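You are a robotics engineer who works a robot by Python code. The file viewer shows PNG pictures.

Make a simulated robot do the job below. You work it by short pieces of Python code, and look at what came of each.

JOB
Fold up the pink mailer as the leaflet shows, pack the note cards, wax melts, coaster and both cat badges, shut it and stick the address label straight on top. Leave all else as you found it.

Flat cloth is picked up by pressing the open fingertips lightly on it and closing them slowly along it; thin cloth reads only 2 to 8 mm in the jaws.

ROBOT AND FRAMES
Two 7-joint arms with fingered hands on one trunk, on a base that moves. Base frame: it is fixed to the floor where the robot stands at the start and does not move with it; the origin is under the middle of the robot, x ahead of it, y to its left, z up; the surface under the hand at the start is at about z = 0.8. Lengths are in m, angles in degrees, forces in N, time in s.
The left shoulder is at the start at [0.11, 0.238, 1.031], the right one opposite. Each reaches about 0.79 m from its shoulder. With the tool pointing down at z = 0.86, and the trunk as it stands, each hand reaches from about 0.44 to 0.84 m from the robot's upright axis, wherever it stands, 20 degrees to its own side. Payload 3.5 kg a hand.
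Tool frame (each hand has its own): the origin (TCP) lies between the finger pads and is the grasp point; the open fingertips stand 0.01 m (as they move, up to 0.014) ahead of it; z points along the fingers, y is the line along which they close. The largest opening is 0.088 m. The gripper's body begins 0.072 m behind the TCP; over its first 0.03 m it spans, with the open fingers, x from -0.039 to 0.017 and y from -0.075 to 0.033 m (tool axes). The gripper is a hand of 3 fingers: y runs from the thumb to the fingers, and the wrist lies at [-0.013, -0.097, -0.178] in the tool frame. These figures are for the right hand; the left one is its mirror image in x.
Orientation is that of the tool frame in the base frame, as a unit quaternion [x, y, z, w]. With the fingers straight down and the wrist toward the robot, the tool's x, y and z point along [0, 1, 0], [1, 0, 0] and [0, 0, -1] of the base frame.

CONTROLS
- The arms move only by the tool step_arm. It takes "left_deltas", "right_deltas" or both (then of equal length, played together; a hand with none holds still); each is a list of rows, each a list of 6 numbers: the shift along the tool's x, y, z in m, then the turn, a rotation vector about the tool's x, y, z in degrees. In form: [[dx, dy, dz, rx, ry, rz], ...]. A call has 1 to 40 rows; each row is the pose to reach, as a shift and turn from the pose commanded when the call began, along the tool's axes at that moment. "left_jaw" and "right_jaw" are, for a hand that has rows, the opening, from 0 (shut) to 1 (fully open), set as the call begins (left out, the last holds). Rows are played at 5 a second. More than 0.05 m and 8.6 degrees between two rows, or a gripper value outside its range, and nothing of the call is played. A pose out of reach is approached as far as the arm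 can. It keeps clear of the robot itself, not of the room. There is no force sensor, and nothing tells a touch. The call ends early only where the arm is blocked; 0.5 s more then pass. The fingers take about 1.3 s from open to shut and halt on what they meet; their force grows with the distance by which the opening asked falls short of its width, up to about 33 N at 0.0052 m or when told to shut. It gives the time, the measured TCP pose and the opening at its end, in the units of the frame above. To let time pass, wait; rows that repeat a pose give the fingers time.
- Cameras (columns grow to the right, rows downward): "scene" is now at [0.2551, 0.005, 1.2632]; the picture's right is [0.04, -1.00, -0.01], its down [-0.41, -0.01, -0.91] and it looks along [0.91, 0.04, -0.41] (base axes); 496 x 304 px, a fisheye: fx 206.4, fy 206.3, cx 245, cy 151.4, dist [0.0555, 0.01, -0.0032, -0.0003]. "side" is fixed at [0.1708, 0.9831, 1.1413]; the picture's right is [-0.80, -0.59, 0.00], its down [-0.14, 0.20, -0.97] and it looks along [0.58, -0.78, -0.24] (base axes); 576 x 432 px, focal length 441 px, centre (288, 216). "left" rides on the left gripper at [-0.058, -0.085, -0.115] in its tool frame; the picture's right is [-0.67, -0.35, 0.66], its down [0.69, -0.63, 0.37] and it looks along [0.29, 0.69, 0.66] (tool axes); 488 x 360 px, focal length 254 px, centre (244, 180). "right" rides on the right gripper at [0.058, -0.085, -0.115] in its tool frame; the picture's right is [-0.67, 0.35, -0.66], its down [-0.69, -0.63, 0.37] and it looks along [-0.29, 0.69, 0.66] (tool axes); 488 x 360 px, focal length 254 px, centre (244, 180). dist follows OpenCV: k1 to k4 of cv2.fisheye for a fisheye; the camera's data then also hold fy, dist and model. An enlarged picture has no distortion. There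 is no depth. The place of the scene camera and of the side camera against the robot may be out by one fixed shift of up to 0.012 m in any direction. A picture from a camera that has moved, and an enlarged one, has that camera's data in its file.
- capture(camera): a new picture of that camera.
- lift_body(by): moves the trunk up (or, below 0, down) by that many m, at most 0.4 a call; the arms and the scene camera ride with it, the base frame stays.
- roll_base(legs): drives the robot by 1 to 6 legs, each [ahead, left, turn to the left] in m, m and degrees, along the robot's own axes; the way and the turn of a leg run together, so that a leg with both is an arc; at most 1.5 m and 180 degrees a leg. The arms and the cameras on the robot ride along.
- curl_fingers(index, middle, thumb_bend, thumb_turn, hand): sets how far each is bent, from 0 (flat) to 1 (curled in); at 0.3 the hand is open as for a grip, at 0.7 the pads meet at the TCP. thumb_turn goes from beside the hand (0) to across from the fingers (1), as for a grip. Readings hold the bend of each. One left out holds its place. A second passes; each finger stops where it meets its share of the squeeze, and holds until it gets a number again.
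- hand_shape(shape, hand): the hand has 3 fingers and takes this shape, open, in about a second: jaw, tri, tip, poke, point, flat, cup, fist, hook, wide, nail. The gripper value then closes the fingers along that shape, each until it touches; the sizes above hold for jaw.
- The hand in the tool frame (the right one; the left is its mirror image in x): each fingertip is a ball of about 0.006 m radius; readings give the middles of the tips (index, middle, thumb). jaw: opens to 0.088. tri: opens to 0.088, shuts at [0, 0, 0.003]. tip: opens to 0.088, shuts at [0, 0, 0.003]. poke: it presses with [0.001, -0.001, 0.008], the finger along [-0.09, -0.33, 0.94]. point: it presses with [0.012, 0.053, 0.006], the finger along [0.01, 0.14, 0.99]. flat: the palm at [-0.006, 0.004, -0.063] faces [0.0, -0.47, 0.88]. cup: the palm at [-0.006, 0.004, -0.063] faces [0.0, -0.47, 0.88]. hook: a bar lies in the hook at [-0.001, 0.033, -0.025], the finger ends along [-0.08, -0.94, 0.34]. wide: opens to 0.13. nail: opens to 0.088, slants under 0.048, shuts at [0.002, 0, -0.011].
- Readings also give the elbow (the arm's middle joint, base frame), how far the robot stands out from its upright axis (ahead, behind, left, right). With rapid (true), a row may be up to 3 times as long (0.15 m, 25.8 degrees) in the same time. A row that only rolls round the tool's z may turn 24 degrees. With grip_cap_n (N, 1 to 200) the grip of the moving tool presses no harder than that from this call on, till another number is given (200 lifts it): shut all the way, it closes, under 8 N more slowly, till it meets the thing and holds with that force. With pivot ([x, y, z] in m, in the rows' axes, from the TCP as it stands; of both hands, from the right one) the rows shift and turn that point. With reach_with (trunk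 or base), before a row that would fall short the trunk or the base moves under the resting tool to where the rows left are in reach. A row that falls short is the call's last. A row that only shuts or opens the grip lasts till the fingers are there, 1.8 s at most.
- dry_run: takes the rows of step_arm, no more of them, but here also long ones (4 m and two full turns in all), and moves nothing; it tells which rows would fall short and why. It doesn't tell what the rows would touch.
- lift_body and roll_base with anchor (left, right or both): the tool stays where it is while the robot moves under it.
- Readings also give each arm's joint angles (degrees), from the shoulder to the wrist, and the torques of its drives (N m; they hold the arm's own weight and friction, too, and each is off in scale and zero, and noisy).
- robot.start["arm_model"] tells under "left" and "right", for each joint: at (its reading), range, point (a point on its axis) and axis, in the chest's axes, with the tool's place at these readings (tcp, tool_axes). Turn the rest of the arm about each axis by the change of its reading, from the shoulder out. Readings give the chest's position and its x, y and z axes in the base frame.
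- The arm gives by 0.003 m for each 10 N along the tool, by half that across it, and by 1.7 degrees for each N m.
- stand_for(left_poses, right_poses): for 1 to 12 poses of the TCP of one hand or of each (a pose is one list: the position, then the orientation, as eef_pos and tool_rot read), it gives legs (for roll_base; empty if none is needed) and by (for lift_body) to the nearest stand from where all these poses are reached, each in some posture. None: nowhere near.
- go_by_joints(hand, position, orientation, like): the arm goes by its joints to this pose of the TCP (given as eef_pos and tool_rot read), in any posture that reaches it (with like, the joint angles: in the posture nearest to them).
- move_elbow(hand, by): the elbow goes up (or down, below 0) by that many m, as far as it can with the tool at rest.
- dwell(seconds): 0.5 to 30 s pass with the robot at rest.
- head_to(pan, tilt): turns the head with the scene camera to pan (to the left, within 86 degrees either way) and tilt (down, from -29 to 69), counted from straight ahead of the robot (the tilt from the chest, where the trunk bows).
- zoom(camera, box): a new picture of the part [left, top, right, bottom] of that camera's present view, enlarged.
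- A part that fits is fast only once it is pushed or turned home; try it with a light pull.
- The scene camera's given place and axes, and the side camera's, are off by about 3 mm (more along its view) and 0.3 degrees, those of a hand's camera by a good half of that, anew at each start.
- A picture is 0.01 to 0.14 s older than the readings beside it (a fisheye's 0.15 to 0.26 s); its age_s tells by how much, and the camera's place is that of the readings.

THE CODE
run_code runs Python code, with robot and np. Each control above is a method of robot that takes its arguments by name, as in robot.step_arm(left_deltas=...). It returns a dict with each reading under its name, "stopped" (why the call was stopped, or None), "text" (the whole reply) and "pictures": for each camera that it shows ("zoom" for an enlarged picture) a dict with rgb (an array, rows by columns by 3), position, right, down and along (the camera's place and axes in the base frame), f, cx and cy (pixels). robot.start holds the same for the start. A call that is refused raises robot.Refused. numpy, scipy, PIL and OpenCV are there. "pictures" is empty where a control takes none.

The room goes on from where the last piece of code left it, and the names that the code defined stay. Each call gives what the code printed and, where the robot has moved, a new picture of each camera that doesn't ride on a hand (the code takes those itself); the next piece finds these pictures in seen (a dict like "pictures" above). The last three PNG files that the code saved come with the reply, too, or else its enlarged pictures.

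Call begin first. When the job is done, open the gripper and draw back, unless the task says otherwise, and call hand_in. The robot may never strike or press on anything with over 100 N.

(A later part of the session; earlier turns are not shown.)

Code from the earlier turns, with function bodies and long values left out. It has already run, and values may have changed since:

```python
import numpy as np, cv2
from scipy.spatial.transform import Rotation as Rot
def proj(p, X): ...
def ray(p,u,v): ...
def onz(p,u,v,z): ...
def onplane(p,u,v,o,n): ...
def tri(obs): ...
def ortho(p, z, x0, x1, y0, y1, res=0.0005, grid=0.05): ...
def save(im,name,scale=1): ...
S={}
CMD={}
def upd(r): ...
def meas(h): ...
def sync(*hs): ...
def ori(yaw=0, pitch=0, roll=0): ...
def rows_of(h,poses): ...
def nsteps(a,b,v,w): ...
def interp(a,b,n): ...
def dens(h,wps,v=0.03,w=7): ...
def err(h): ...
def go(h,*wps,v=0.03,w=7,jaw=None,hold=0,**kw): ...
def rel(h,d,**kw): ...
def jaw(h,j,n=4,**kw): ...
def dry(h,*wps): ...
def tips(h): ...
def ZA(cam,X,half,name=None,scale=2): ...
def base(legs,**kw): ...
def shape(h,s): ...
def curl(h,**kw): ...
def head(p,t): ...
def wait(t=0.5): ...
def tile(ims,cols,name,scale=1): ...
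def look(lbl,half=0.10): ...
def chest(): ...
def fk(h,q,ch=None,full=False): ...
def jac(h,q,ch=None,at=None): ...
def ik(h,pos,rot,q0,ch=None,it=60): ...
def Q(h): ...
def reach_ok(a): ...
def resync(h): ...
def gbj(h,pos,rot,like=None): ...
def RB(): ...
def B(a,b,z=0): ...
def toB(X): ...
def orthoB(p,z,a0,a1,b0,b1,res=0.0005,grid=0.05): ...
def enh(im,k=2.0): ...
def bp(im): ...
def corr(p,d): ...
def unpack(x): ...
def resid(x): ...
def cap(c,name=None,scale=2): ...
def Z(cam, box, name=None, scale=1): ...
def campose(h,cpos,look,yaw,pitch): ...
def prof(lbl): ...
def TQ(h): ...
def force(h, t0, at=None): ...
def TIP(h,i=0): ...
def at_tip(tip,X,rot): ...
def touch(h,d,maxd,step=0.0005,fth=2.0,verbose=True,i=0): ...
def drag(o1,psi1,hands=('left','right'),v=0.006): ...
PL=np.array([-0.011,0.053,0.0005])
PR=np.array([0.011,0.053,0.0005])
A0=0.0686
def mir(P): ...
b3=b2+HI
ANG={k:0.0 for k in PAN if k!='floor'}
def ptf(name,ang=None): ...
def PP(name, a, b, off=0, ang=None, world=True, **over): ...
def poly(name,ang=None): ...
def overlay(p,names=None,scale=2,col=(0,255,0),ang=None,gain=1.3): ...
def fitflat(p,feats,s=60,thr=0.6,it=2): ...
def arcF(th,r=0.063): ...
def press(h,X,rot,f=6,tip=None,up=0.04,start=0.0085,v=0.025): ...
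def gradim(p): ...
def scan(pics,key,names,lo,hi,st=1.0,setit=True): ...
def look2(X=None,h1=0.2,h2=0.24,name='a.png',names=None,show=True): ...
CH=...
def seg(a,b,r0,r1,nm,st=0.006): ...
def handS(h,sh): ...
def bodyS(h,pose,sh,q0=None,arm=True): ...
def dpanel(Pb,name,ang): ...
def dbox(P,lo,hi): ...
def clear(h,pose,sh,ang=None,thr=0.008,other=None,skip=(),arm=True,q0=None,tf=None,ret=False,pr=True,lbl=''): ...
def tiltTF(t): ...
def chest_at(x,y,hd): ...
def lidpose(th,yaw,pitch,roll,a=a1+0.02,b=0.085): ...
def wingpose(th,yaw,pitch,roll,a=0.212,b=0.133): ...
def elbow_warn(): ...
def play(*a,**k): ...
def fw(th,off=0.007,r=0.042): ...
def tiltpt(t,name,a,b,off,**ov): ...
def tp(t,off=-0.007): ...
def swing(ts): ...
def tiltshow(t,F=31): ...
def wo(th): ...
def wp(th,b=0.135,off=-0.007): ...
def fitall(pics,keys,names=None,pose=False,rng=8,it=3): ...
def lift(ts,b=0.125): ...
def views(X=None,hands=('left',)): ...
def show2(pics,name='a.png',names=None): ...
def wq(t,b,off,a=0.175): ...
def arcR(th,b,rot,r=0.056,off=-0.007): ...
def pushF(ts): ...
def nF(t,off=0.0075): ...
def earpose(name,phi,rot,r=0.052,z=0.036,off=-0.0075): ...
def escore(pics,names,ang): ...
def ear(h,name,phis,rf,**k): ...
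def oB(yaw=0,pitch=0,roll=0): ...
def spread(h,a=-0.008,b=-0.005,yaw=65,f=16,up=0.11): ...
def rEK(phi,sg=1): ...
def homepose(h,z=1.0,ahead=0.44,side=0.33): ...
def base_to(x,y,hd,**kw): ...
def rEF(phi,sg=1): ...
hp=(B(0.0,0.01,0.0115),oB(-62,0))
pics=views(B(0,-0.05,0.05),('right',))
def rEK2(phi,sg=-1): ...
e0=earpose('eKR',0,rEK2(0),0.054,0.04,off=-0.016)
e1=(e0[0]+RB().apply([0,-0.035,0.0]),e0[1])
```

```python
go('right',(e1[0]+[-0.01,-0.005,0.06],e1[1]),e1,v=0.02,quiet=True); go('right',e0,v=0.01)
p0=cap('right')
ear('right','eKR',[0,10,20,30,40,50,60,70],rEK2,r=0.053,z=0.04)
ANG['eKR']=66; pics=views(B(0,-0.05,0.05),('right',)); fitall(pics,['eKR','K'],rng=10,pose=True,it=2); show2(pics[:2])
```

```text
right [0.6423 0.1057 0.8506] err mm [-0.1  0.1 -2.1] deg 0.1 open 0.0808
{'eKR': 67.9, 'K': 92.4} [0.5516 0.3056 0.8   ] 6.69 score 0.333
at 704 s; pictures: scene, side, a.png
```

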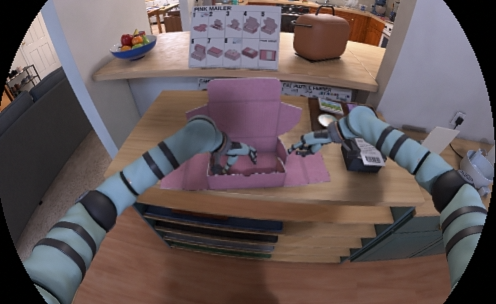

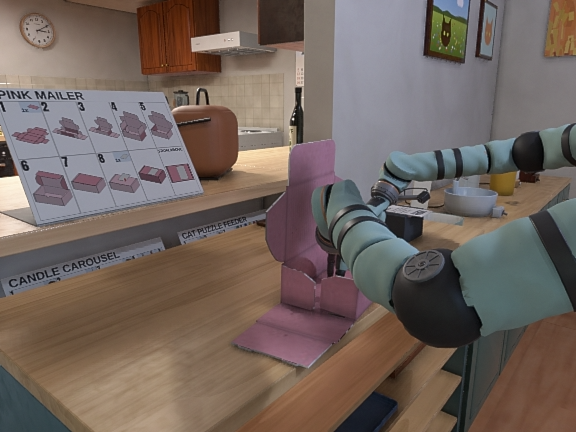

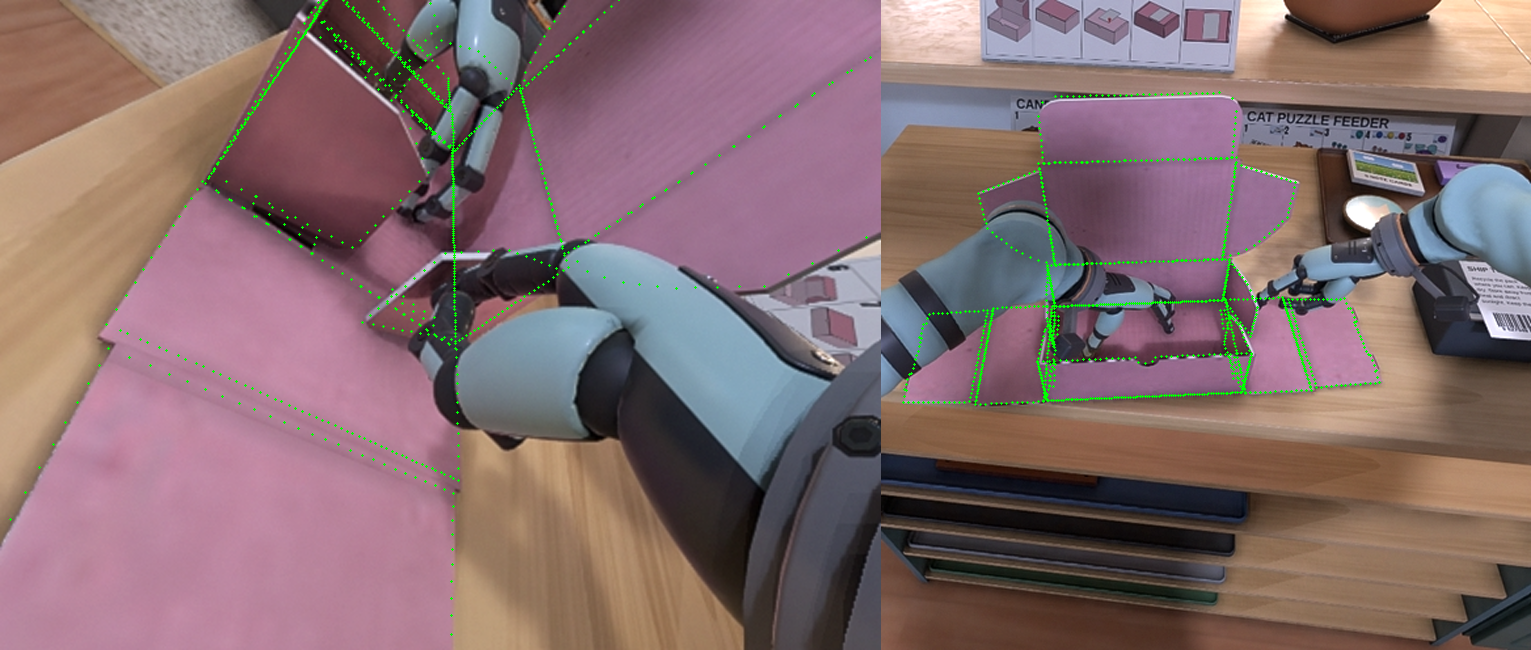

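```python
ANG['K']=90
ear('right','eKR',[80,90,100,110,120,126,131],rEK2,r=0.053,z=0.04); wait(1.5)
ear('right','eKR',[125,115,105,95,85,75,65],rEK2,r=0.053,z=0.04)
go('right',at_tip(PR,B(0.0,-0.19,0.06),oB(70,10)),at_tip(PR,B(-0.04,-0.21,0.12),oB(60,0)),quiet=True)
rel('left',[0,0,0.02],v=0.006,quiet=True); rel('left',[0,0,0.09],quiet=True); go('left',(B(-0.05,0.2,0.14),oB(-60,0)),quiet=True)
ANG['eKR']=95; pics=views(B(0,0,0.05),('left','right')); fitall(pics,['eKR','eFR','eFL','eKL','F','K','lid'],rng=8,pose=True,it=3); show2([pics[1],pics[2]])
```

```text
{'eKR': 94.7, 'eFR': 97.5, 'eFL': 92.9, 'eKL': 90.1, 'F': 86.1, 'K': 90.5, 'lid': -3.4} [0.5516 0.3056 0.8   ] 6.69 score 0.367
at 719 s; pictures: scene, side, a.png
```

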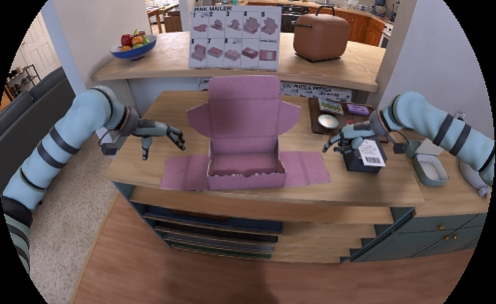

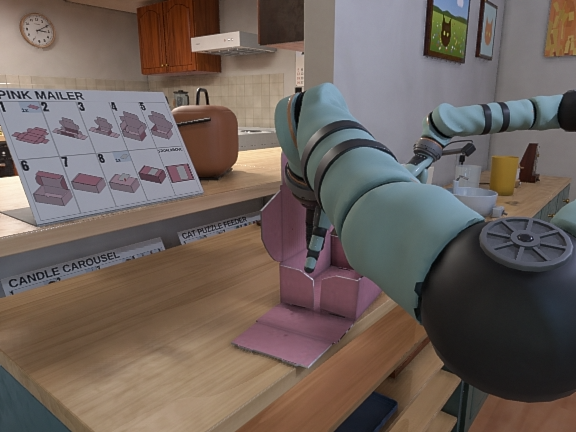

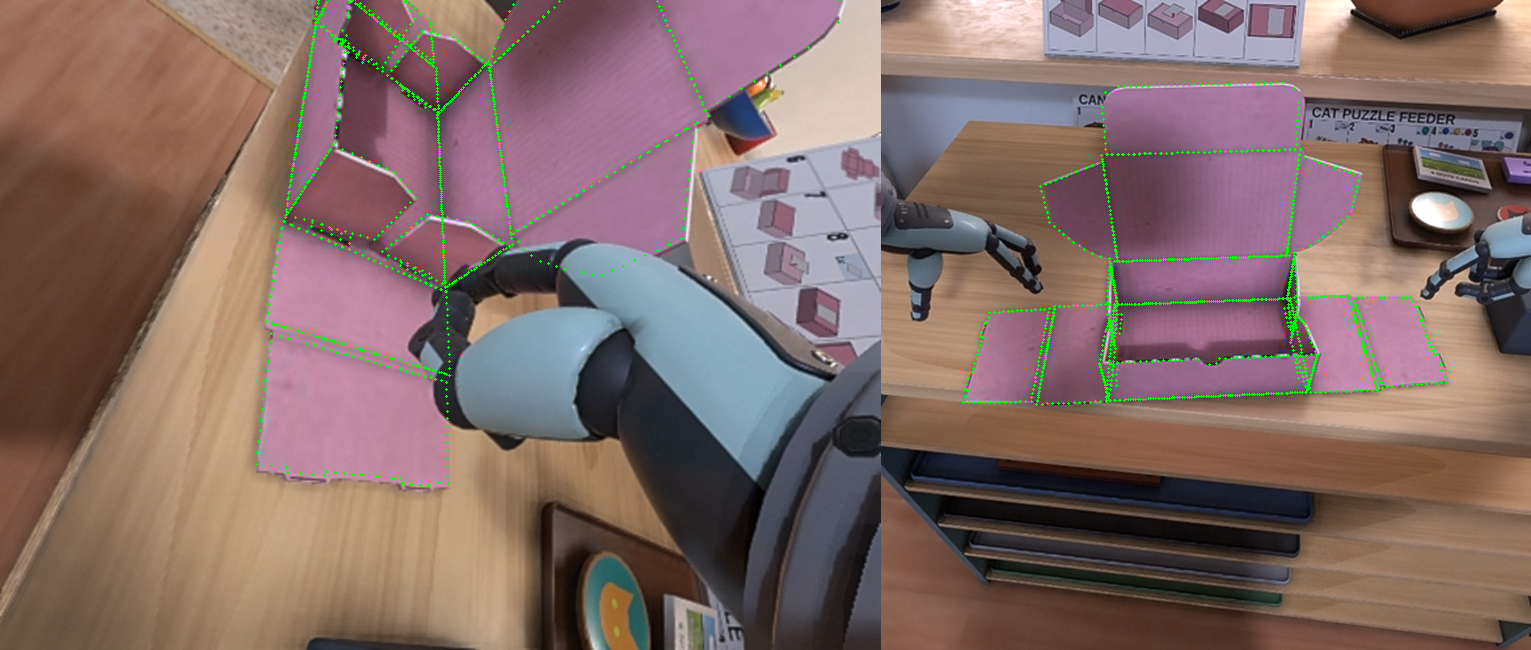

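```python
go('left',homepose('left',0.98),quiet=True); go('right',homepose('right',0.98,0.44,0.2),quiet=True)
base_to(-0.005,0.35,0); head(0,38)
shape('right','jaw'); jaw('right',0.4,quiet=True)
shape('left','nail'); jaw('left',0.5,quiet=True); curl('left',index=0.95,middle=0.95); wait(1.5); NTL=TIP('left',2); print(NTL)
pics=views(B(0,0,0.05),()); fitall(pics,['F','K'],rng=3,pose=True,it=2)
gp=PP('F',-A0-0.051,-0.035,0); rG=oB(0,0)
clear('right',(gp,rG),0.35,thr=0.02)
go('right',(gp+[0,0,0.08],rG),v=0.025,quiet=True); go('right',(gp,rG),v=0.015)
pics=[cap('right'),ZA('scene',B(0,0,0.05),0.2)]; show2(pics)
```

```text
None [-0.0039, 0.3491, 0.1]
[-0.0005 -0.0297 -0.0112]
{'F': 86.1, 'K': 89.8} [0.5521 0.3026 0.8   ] 6.69 score 0.430
 right  {'F': ('itip', 13)}
right [0.4865 0.2601 0.8509] err mm [ 1.9  0.7 -1.3] deg 0.3 open 0.0356
at 739 s; pictures: scene, side, a.png
```

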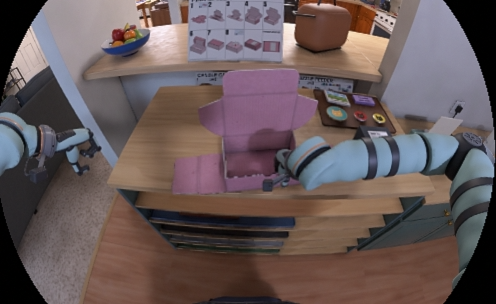

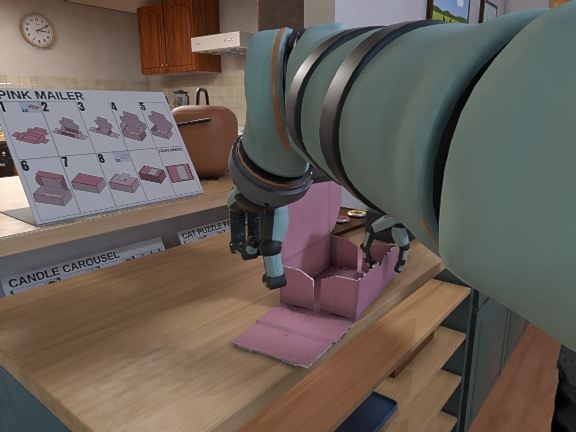

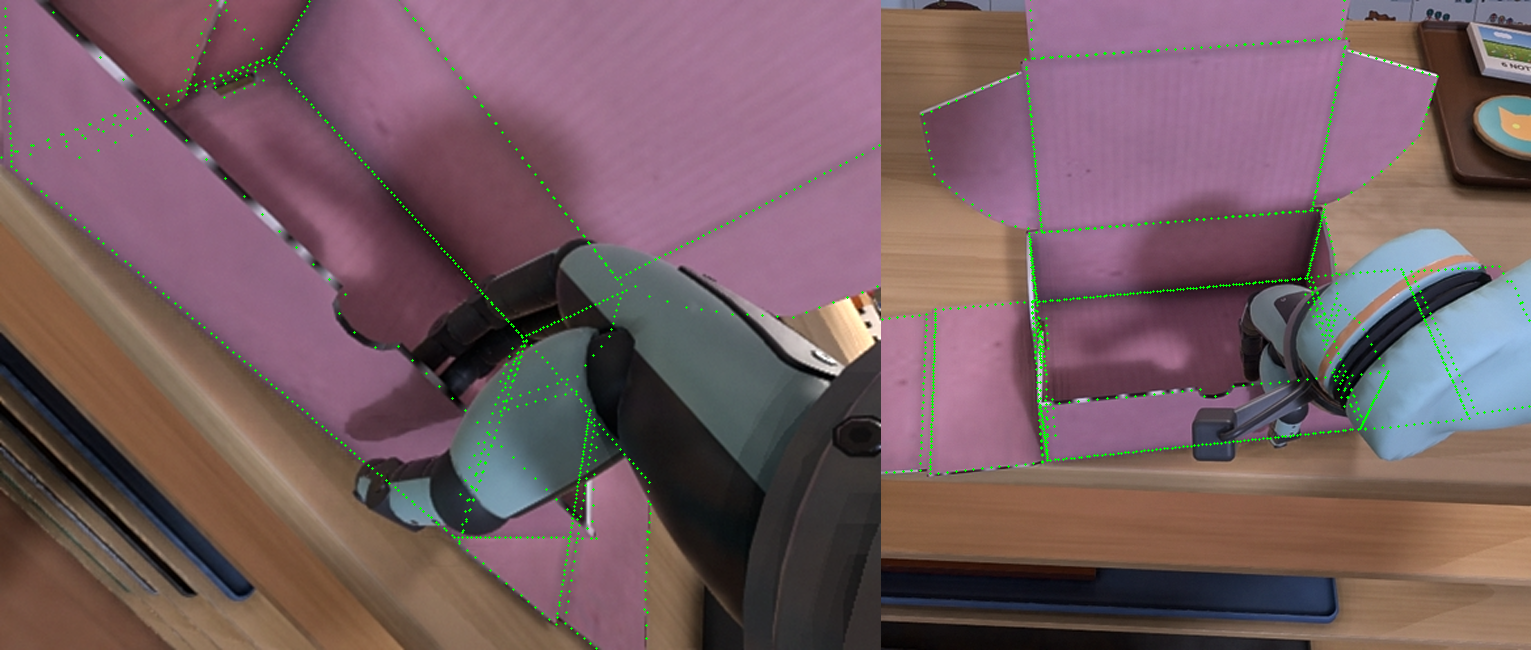

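```python
jaw('right',0.0,n=3,grip_cap_n=18); wait(0.5); print(S['right_opening'],S['right_fingertips'])
rel('right',[0,0,0.002],quiet=True)
drag([0.572,0.385,0.8],0,hands=('right',),v=0.008)
rel('right',[0,0,-0.002],quiet=True)
pics=[cap('right')]+views(B(0,0,0.05),()); fitall(pics,['F','K'],rng=6,pose=True,it=3); show2(pics[:2])
```

```text
right [0.4864 0.2601 0.8513] err mm [ 1.8  0.7 -0.9] deg 0.3 open 0.0003
0.0003 [[0.0023, 0.0033, 0.0026], [-0.0101, 0.0033, 0.0029], [-0.001, -0.0062, 0.0022]]
right [0.5031 0.3503 0.8537] err mm [ 3.2  0.3 -0.5] deg 0.3 open 0.0003
{'F': 91.8, 'K': 89.5} [0.5663 0.3837 0.8   ] 0.83 score 0.340
at 746 s; pictures: scene, side, a.png
```

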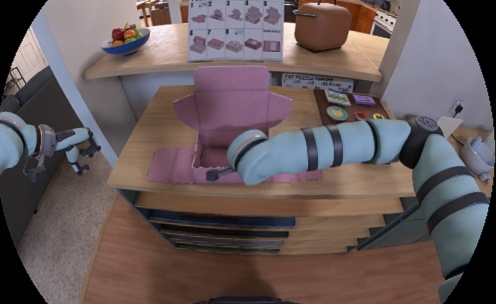

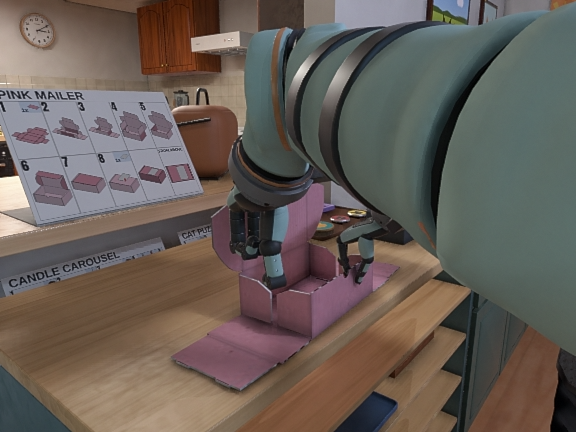

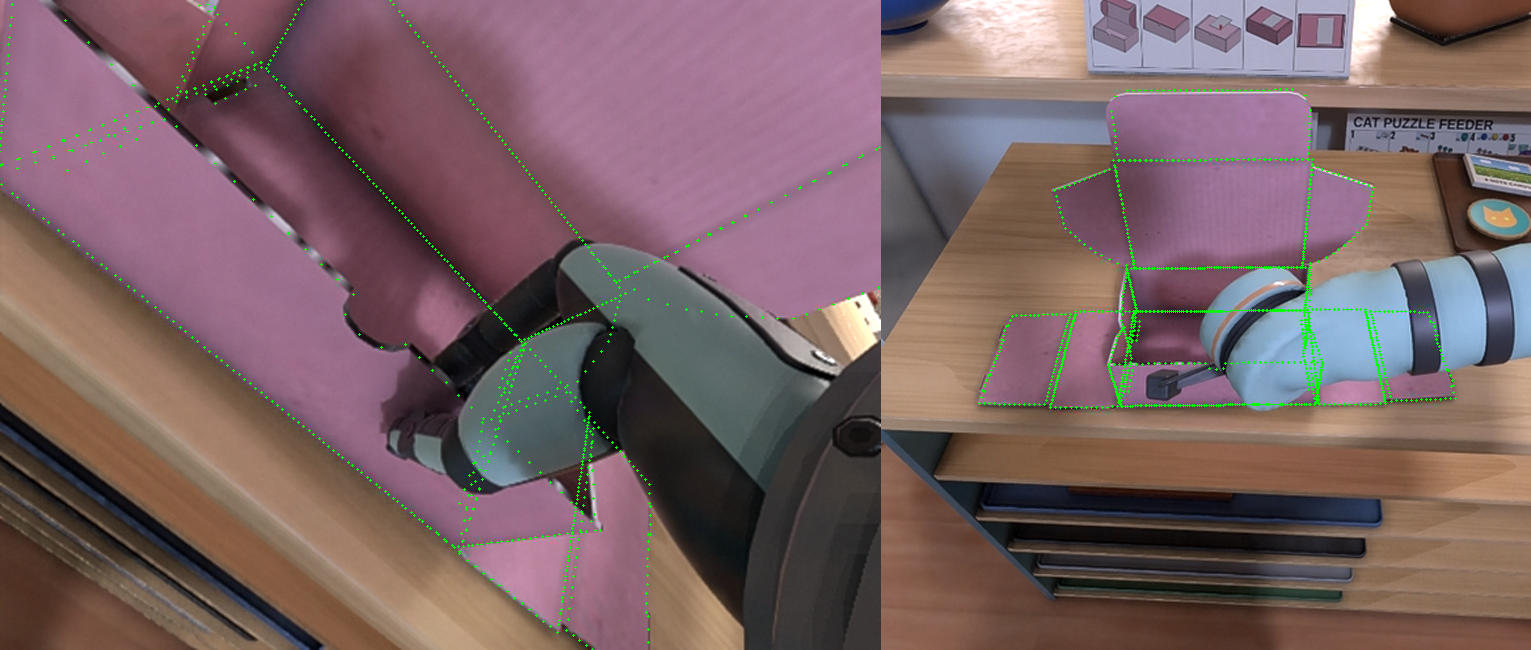

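```python
G0=CMD['right']
def tipped(t,pose):
    Rw=Rot.from_rotvec(RB().apply([0,np.radians(t),0])); p=B(A0+0.001,0,0); return (p+Rw.apply(pose[0]-p),Rw*pose[1])
curl('left',index=0.05,middle=0.05); wait(1.2)
rS=oB(-90,22)
def flappt(s,t,a=-0.018,d=0.013,off=-0.0075,side='L'):
    sg=1 if side=='L' else -1
    return PP('I'+side,a,sg*(b3-d),off,**{'S'+side:s,'p'+side:t,'I'+side:t})
x0=B(-0.018,b3-0.013,0.0145)
ps=at_tip(NTL,x0,rS)
clear('left',ps,'thumbF',tf=tiltTF(18),thr=0.015); dry('left',at_tip(NTL,x0+[0,0.04,0],rS),ps)
go('left',at_tip(NTL,B(-0.018,0.31,0.10),rS),at_tip(NTL,B(-0.018,0.29,0.0155),rS),v=0.02)
print(S['left_elbow'])
```

```text
left  {'IL': ('t2', -5), 'table': ('t2', 2)}
every row is in reach
left fingertips at the last pose, as now bent (base frame): [[0.539, 0.532, 0.859], [0.557, 0.523, 0.857], [0.545, 0.628, 0.814]]
left [0.5431 0.6413 0.8155] err mm [-2.  -0.4 -0.7] deg 0.2 open 0.091
[0.2674, 0.7769, 0.9556]
at 753 s; pictures: scene, side
```

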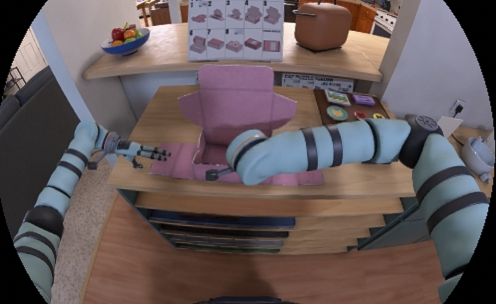

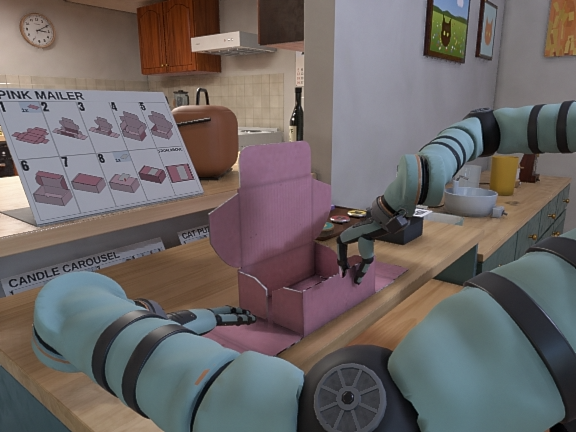

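```python
go('right',*[tipped(t,G0) for t in (3,6,9,12,15,18)],v=0.006,hold=1)
p0=cap('left')
go('left',at_tip(NTL,B(-0.018,b3-0.007,0.0155),rS),v=0.006,hold=1)
p1=cap('left'); p2=ZA('scene',B(0,0.15,0.03),0.16)
save(np.hstack([cv2.resize(p0['rgb'],None,fx=1.4,fy=1.4)[:496],cv2.resize(p1['rgb'],None,fx=1.4,fy=1.4)[:496],p2['rgb']]),'a.png')
```

```text
right [0.5259 0.351  0.8928] err mm [3.2 0.7 0.9] deg 0.1 open 0.0001
left [0.547  0.6034 0.8159] err mm [ 1.4  0.1 -0.3] deg 0.2 open 0.0915
at 758 s; pictures: scene, side, a.png
```

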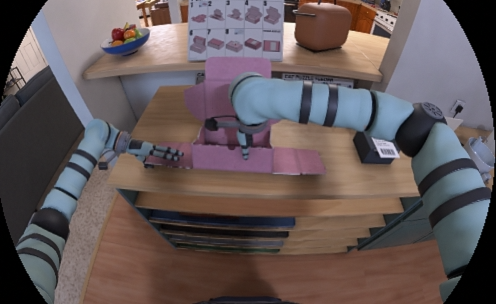

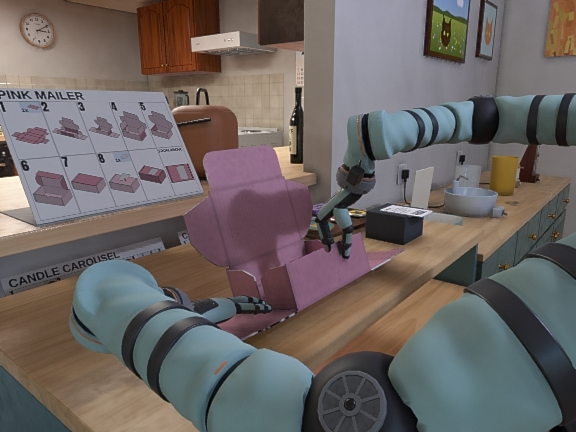

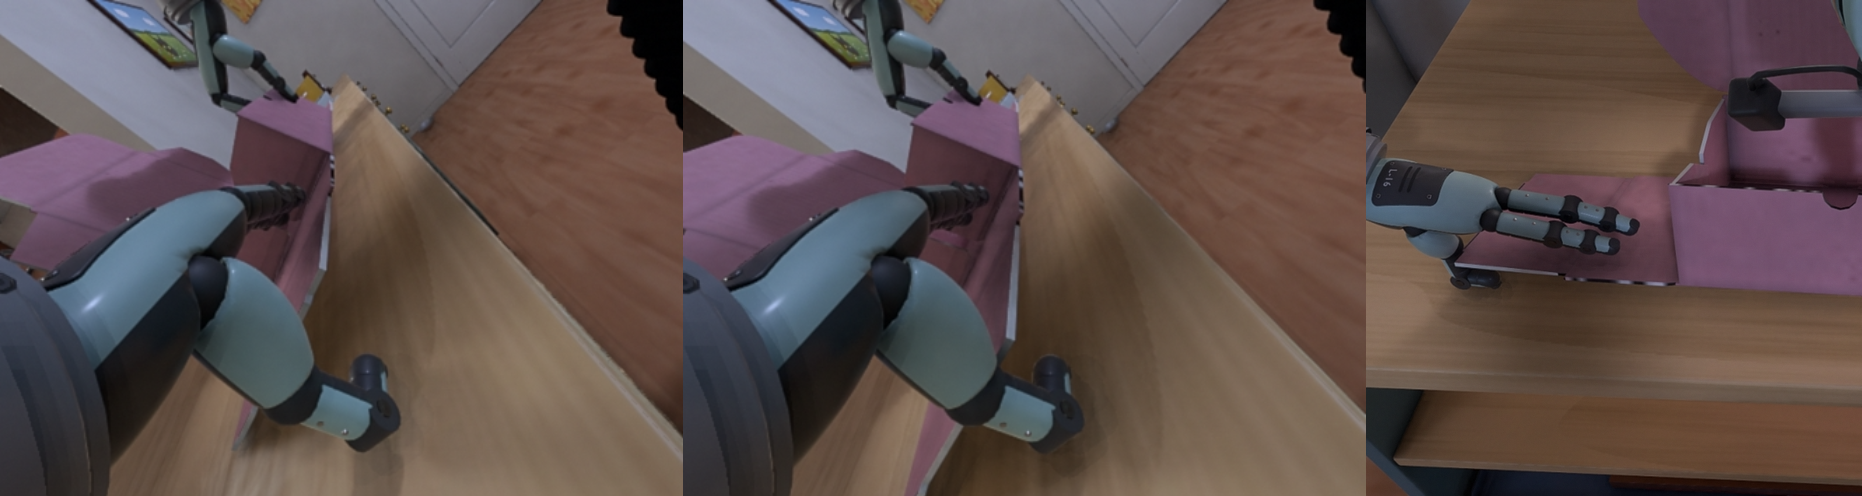

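```python
go('right',*[tipped(t,G0) for t in (15,12,9,6,3,1)],v=0.006,hold=1,quiet=True)
ok,TR0=touch('right',[0,0,-1],0.012,fth=7,step=0.001,verbose=False); print(ok,CMD['right'][0]-G0[0])
ANG.update(SL=5,pL=2,IL=2)
pics=[cap('left')]+views(B(0,0.08,0.05),()); fitall(pics,['F','K','SL','pL','IL'],rng=5,pose=True,it=3); show2(pics[:2]); print(toB(tips('left')[2]))
```

```text
True [ 9.32260989e-04  1.35601426e-05 -4.62596811e-03]
{'F': 91.0, 'K': 89.2, 'SL': 7.4, 'pL': 3.1, 'IL': 3.4} [0.574  0.3803 0.8   ] -3.75 score 0.339
[-0.04535242  0.25144256  0.01493146]
at 765 s; pictures: scene, side, a.png
```

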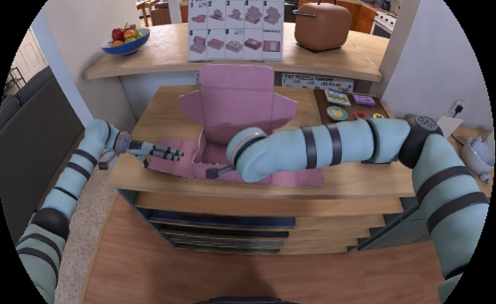

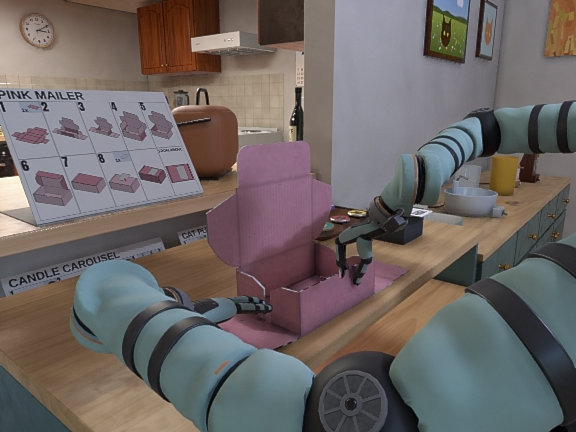

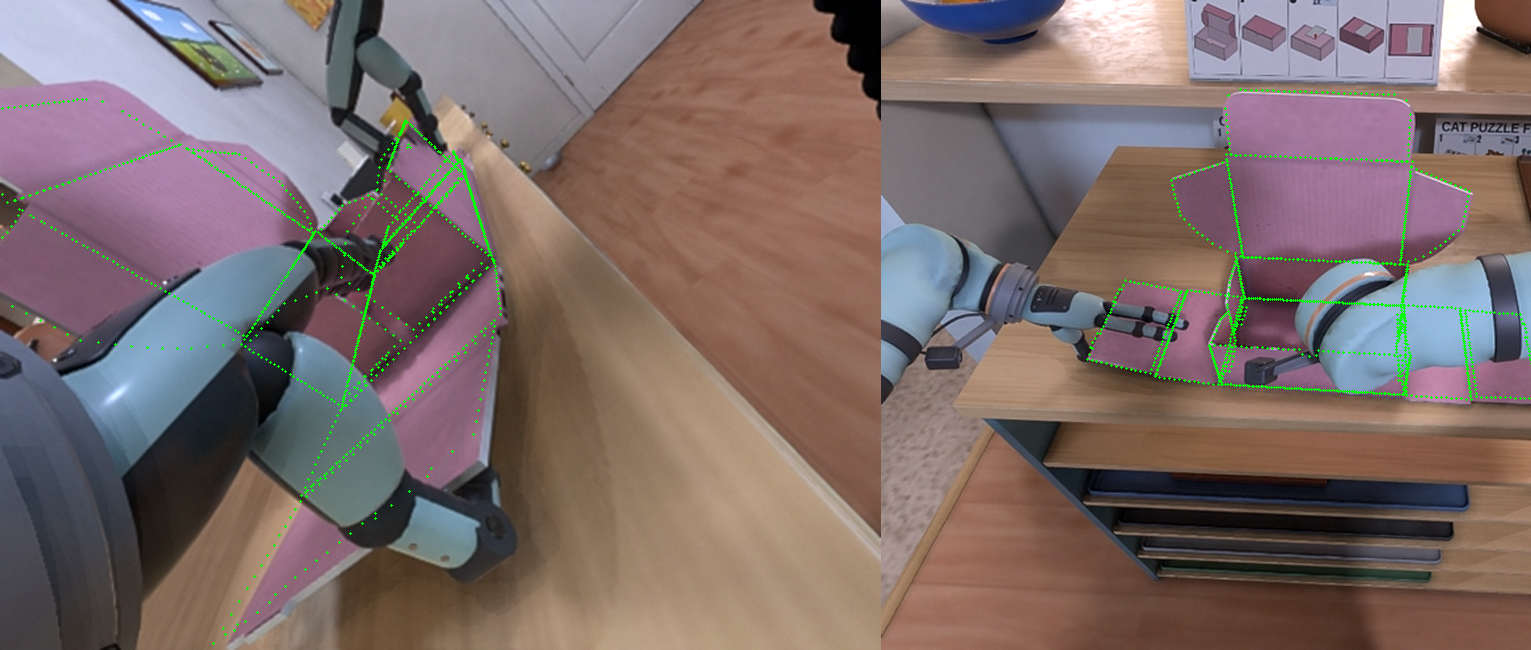

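```python
rS=oB(-90,22)
def fp(s,t,a=-0.04,d=0.012,rot=None,off=-0.0075): return at_tip(NTL,flappt(s,t,a,d,off),rot or rS)
for s,t in ((15,6),(30,9),(60,11),(85,12)): clear('left',fp(s,t),'thumbF',ang=dict(SL=s,pL=t,IL=t),skip=('ttip',),thr=0.012,other=(CMD['right'],'shut'),lbl=s)
go('left',fp(12,5,-0.044,0.009),fp(20,8,-0.042,0.011),fp(30,9),fp(40,10),fp(50,10),fp(60,11),v=0.006,hold=1)
print(np.round(force('right',TR0,meas('right')[0]),1))
ANG.update(SL=60,pL=10,IL=10)
pics=[cap('left')]+views(B(0,0.08,0.06),()); fitall(pics,['SL','pL','IL','K','wL'],rng=8,pose=True,it=3); show2(pics[:2])
```

```text
15 left  {'IL': ('t2', 1)}
30 left  {'IL': ('t3', 5)}
60 left  {'IL': ('t3', 5)}
85 left  {'IL': ('t3', 4)}
left [0.544  0.514  0.9279] err mm [ 0.9  0.5 -0.5] deg 0.3 open 0.0917
[-0.1  1.   7. ]
{'SL': 54.5, 'pL': 11.2, 'IL': 10.0, 'K': 91.9, 'wL': 4.5} [0.5727 0.379  0.8   ] -5.42 score 0.338
at 771 s; pictures: scene, side, a.png
```

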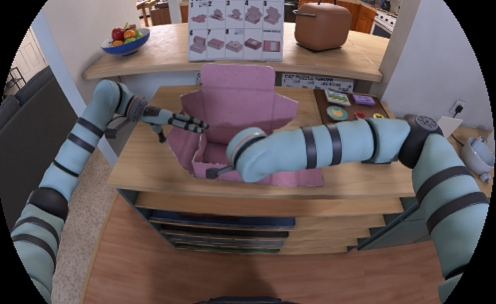

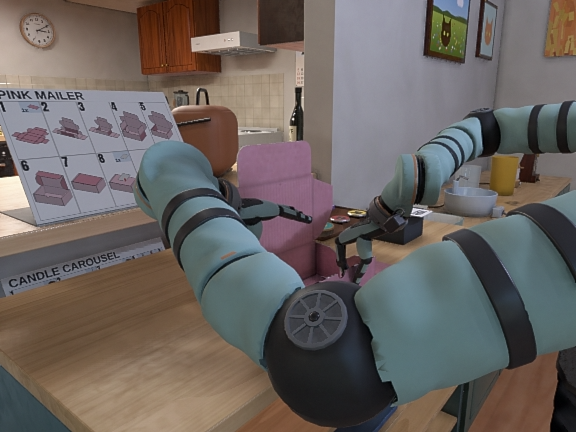

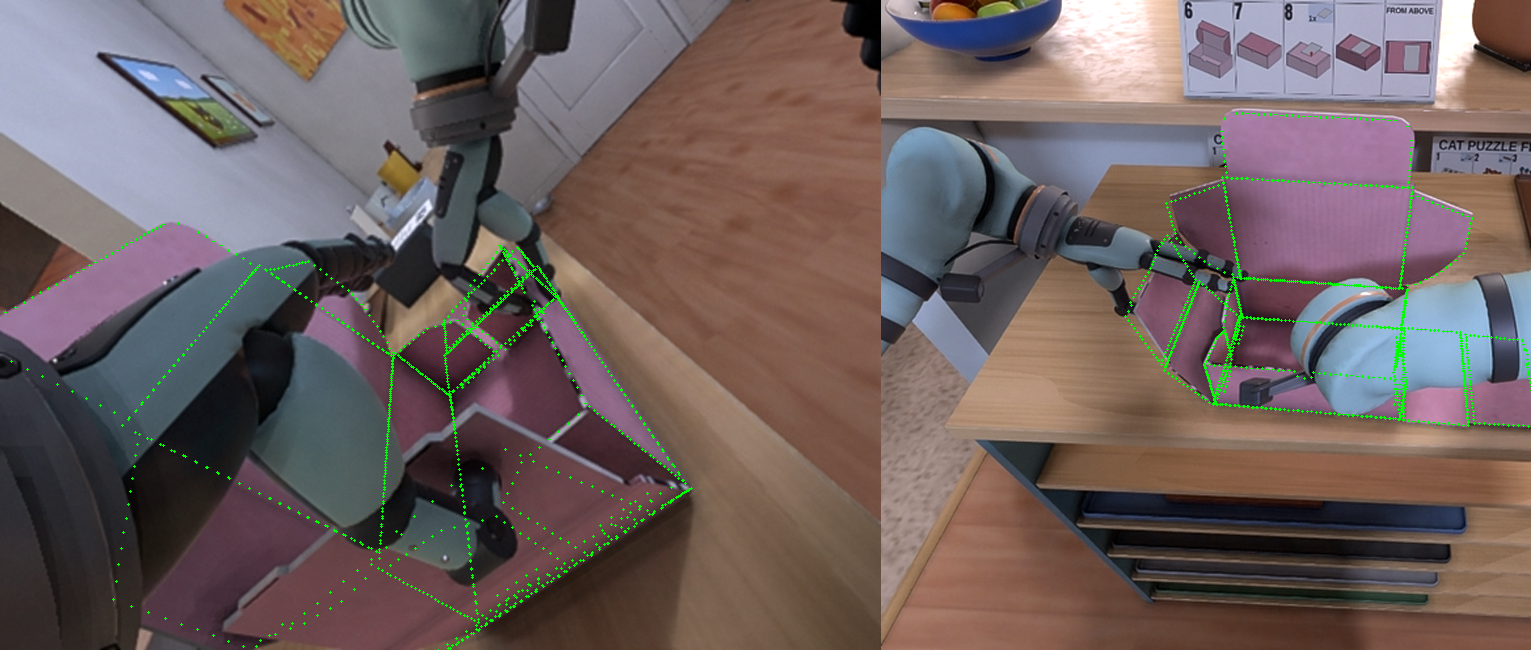

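```python
go('left',fp(48,9),fp(38,6),fp(28,3),fp(20,2),v=0.008,quiet=True)
go('left',(CMD['left'][0]+RB().apply([0,0.04,0.0]),None),at_tip(NTL,B(-0.03,0.33,0.13),rS),quiet=True)
go('right',G0,v=0.003,quiet=True); jaw('right',0.4,quiet=True,n=3); rel('right',[0,0,0.075],quiet=True)
jaw('right',1,quiet=True); curl('right',index=0.32,middle=0.32,thumb_bend=0.32,thumb_turn=1.0)
go('right',(B(-0.03,-0.12,0.14),oB(55,0)),quiet=True)
shape('left','point'); wait(1)
ANG.update(SL=27,pL=3,IL=3)
pics=[cap('left'),cap('right')]+views(B(0,0.05,0.06),()); fitall(pics,['SL','pL','IL','K','lid','wL','F','eFL','eKL'],rng=8,pose=True,it=3); show2([pics[0],pics[2]])
```

```text
{'SL': 33.0, 'pL': -1.0, 'IL': 3.0, 'K': 88.6, 'lid': -1.9, 'wL': 3.5, 'F': 90.8, 'eFL': 94.7, 'eKL': 88.8} [0.5708 0.378  0.8   ] -4.58 score 0.378
at 792 s; pictures: scene, side, a.png
```

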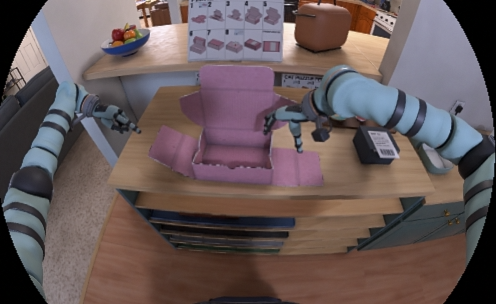

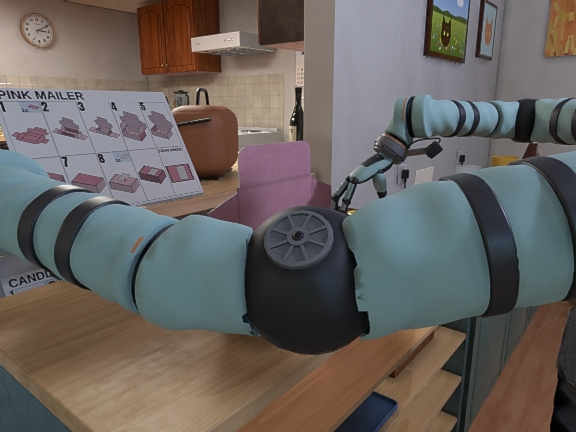

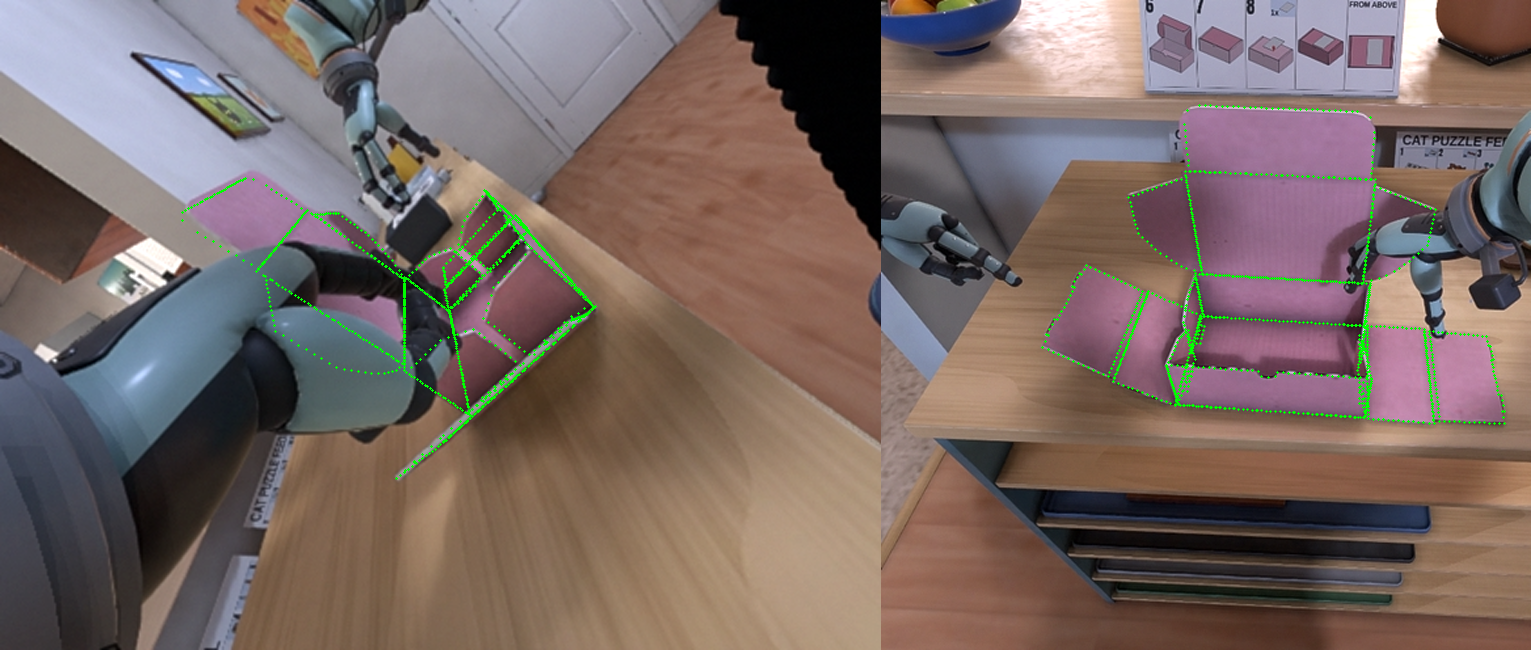

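```python
ANG.update(SL=32,pL=1,IL=1)
hp=(B(-0.004,-0.036,0.0115),oB(64,0))
clear('right',hp,'open',thr=0.015,skip=('itip','mtip','ttip','i3','m3','t3'))
def stateA(side,s,t): return {'S'+side:s,'p'+side:t,'I'+side:t}
def P1(s,t,side='L',d=0.013,off=-0.0075,a=-0.005):
    sg=1 if side=='L' else -1
    return at_tip(PL if sg>0 else PR,flappt(s,t,a,d,off,side),oB(-sg*85,np.interp(s+2*t,[35,70,110,150],[45,35,20,10])))
for s,t in ((32,1),(45,7),(60,10),(75,11),(90,13),(90,25)):
    clear('left',P1(s,t),'point',ang=stateA('L',s,t),skip=('itip',),thr=0.012,other=(hp,'open'),lbl=(s,t))
def mix(k,f): return np.array(CH[k]['shut'])*(1-f)+np.array(CH[k]['open'])*f
SHW=(mix('i',0.35),mix('m',0.35),'open'); FT=np.array([0.002,0.021,0.003])
def P2(s,t,side='L',d=None,off=-0.0075,a=0.0,pitch=None):
    sg=1 if side=='L' else -1; A=s+2*t
    d=np.interp(A,[60,150,200,270],[0.012,0.014,0.018,0.024]) if d is None else d
    pitch=np.interp(A,[60,110,150,180,230,270],[40,25,10,0,-5,-5]) if pitch is None else pitch
    return at_tip(FT*[sg,1,1],flappt(s,t,a,d,off,side),oB(-sg*86,pitch))
for s,t in ((57,4),(75,10),(90,14),(90,30),(90,45),(90,55),(90,65),(90,75),(90,85),(90,90)):
    clear('left',P2(s,t),SHW,ang=stateA('L',s,t),skip=('itip','mtip'),thr=0.012,other=(hp,'open'),lbl=(s,t))
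```

```text
right  {'floor': ('i2', 8), 'eFR': ('t2', 13), 'table': ('i2', 11)}
(32, 1) left IKFAIL 0.028 {'IL': ('i2', 5)}
(45, 7) left  {'IL': ('i2', 7)}
(60, 10) left  {'IL': ('i2', 8)}
(75, 11) left  {'IL': ('i2', 9)}
(90, 13) left  {'IL': ('i2', 9)}
(90, 25) left  {'IL': ('i2', 9)}
(57, 4) left  {'IL': ('m2', -8)}
(75, 10) left  {'IL': ('m2', -3)}
(90, 14) left  {'IL': ('m2', 0)}
(90, 30) left  {'IL': ('m3', 3)}
(90, 45) left  {'SL': ('ttip', 11), 'pL': ('ttip', 11), 'IL': ('m3', 5)}
(90, 55) left  {'SL': ('t3', 5), 'pL': ('t3', 5), 'IL': ('m3', 6)}
(90, 65) left  {'SL': ('t2', 6), 'pL': ('t2', 6), 'IL': ('m3', 7)}
(90, 75) left  {'SL': ('t1', 8), 'pL': ('t1', 8), 'IL': ('m3', 7)}
(90, 85) left  {'eFL': ('i2', 10), 'IL': ('i2', 5)}
(90, 90) left  {'eFL': ('i2', 1), 'eKL': ('m3', 9), 'SL': ('i2', 10), 'pL': ('i1', 9), 'IL': ('i2', 4)}
at 792 s; pictures: none, as the robot has not moved
```

```python
TR0=spread('right',a=-0.004,b=-0.036,yaw=64,f=18,up=0.12)
def P1(s,t,side='L',d=0.013,off=-0.0075,a=-0.005):
    sg=1 if side=='L' else -1; A=s+2*t
    return at_tip(PL if sg>0 else PR,flappt(s,t,a,d,off,side),oB(-sg*np.interp(A,[35,70,110],[62,75,85]),np.interp(A,[35,70,110,150],[42,33,20,10])))
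pa=P1(32,1,d=-0.02,off=-0.012); pb=P1(32,1,d=0.011,off=-0.012)
clear('left',pb,'point',thr=0.012)
go('left',(pa[0]+[0,0.01,0.04],pa[1]),pa,pb,v=0.012)
print(S['left_elbow'])
go('left',*[P1(*x) for x in ((36,3),(45,7),(53,9),(60,10),(68,11),(75,11))],v=0.006,hold=1)
ANG.update(SL=73,pL=11,IL=11)
pics=[cap('left'),cap('right')]+views(B(0,0.05,0.06),()); fitall(pics,['SL','pL','IL','K','wL'],rng=6,pose=True,it=2); show2(pics[:3])
```

```text
spread right True [ -1.  -33.6  12. ] [[0.0051, 0.0483, 0.0028], [-0.0101, 0.048, 0.0033], [0.0, -0.0497, 0.0006]]
 left  {'IL': ('itip', 5)}
left [0.5788 0.6495 0.8321] err mm [ 0.1 -1.   0.3] deg 0.2 open 0.0
[0.2333, 0.7513, 0.9064]
left [0.5853 0.556  0.9136] err mm [ 1.3  0.7 -1.5] deg 0.2 open 0.0
{'SL': 77.2, 'pL': 8.4, 'IL': 11.0, 'K': 88.6, 'wL': 1.6} [0.5713 0.3775 0.8   ] -4.58 score 0.306
at 813 s; pictures: scene, side, a.png
```

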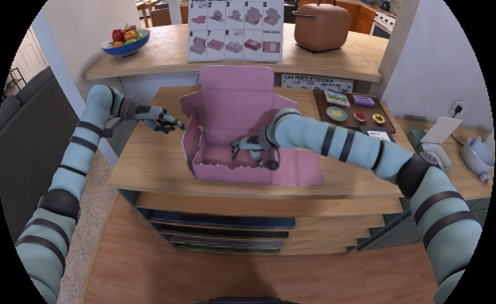

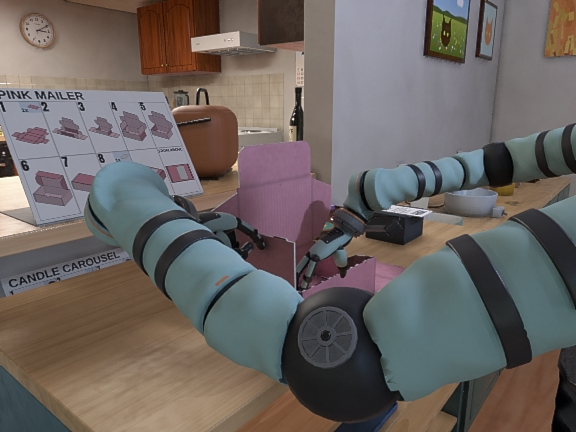

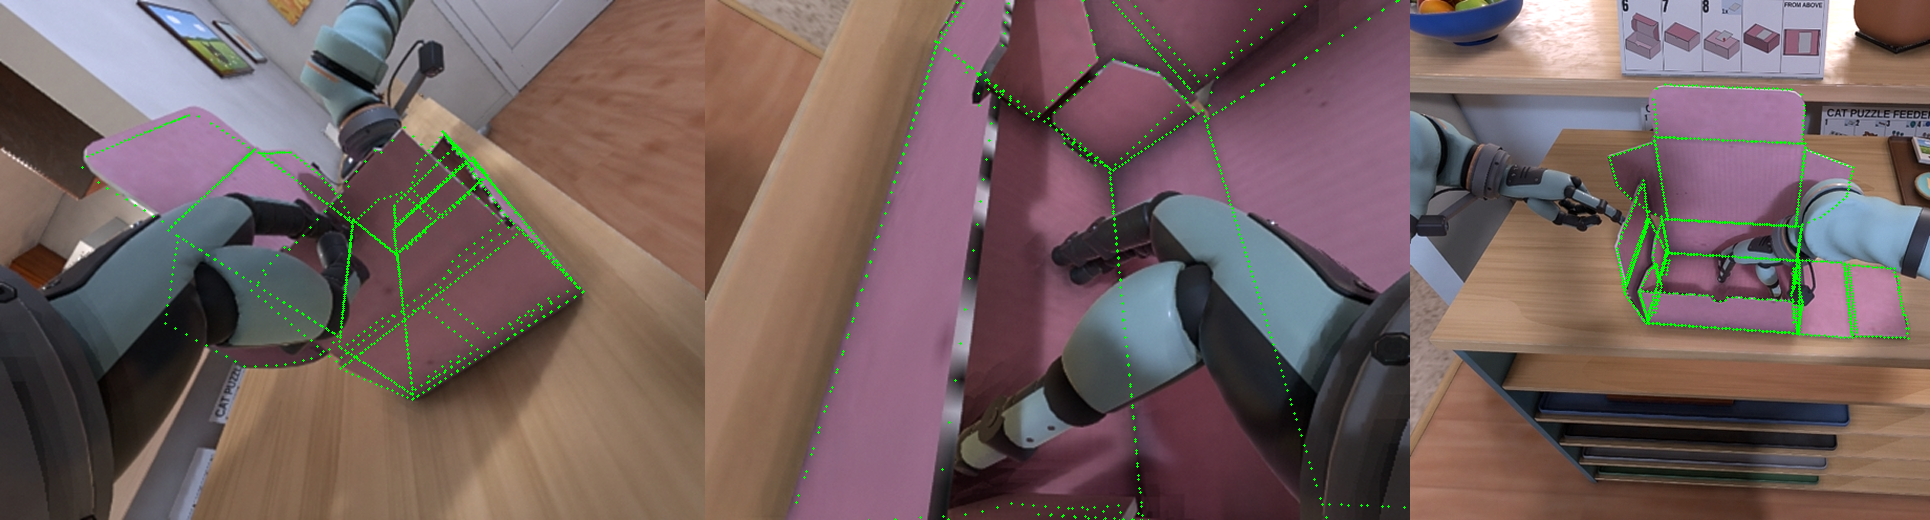

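```python
go('left',*[P1(*x) for x in ((83,12),(90,13),(90,18))],v=0.006,hold=1)
ANG.update(SL=89,pL=17,IL=17)
pics=[cap('left'),cap('right')]+views(B(0,0.05,0.06),()); fitall(pics,['SL','pL','IL'],rng=6,it=2); show2(pics[:3],'b.png')
go('left',*[P1(*x) for x in ((90,23),(90,28),(90,33),(90,38),(90,43))],v=0.006,hold=1)
ANG.update(SL=89,pL=42,IL=42)
pics=[cap('left'),cap('right')]+views(B(0,0.05,0.06),()); fitall(pics,['SL','pL','IL','F','K'],rng=8,it=2); show2(pics[:3]); print(np.round(force('right',TR0,meas('right')[0]),1))
```

```text
left [0.584  0.5085 0.9172] err mm [ 0.7  1.1 -0. ] deg 0.1 open 0.0807
{'SL': 88.6, 'pL': 19.6, 'IL': 17.0} [0.5713 0.3775 0.8   ] -4.58 score 0.294
left [0.5823 0.4771 0.8815] err mm [1.6 0.2 0.1] deg 0.4 open 0.0
{'SL': 86.5, 'pL': 47.0, 'IL': 42.0, 'F': 90.8, 'K': 88.6} [0.5713 0.3775 0.8   ] -4.58 score 0.303
[ 0.1 -1.  19. ]
at 818 s; pictures: scene, side, b.png, a.png
```

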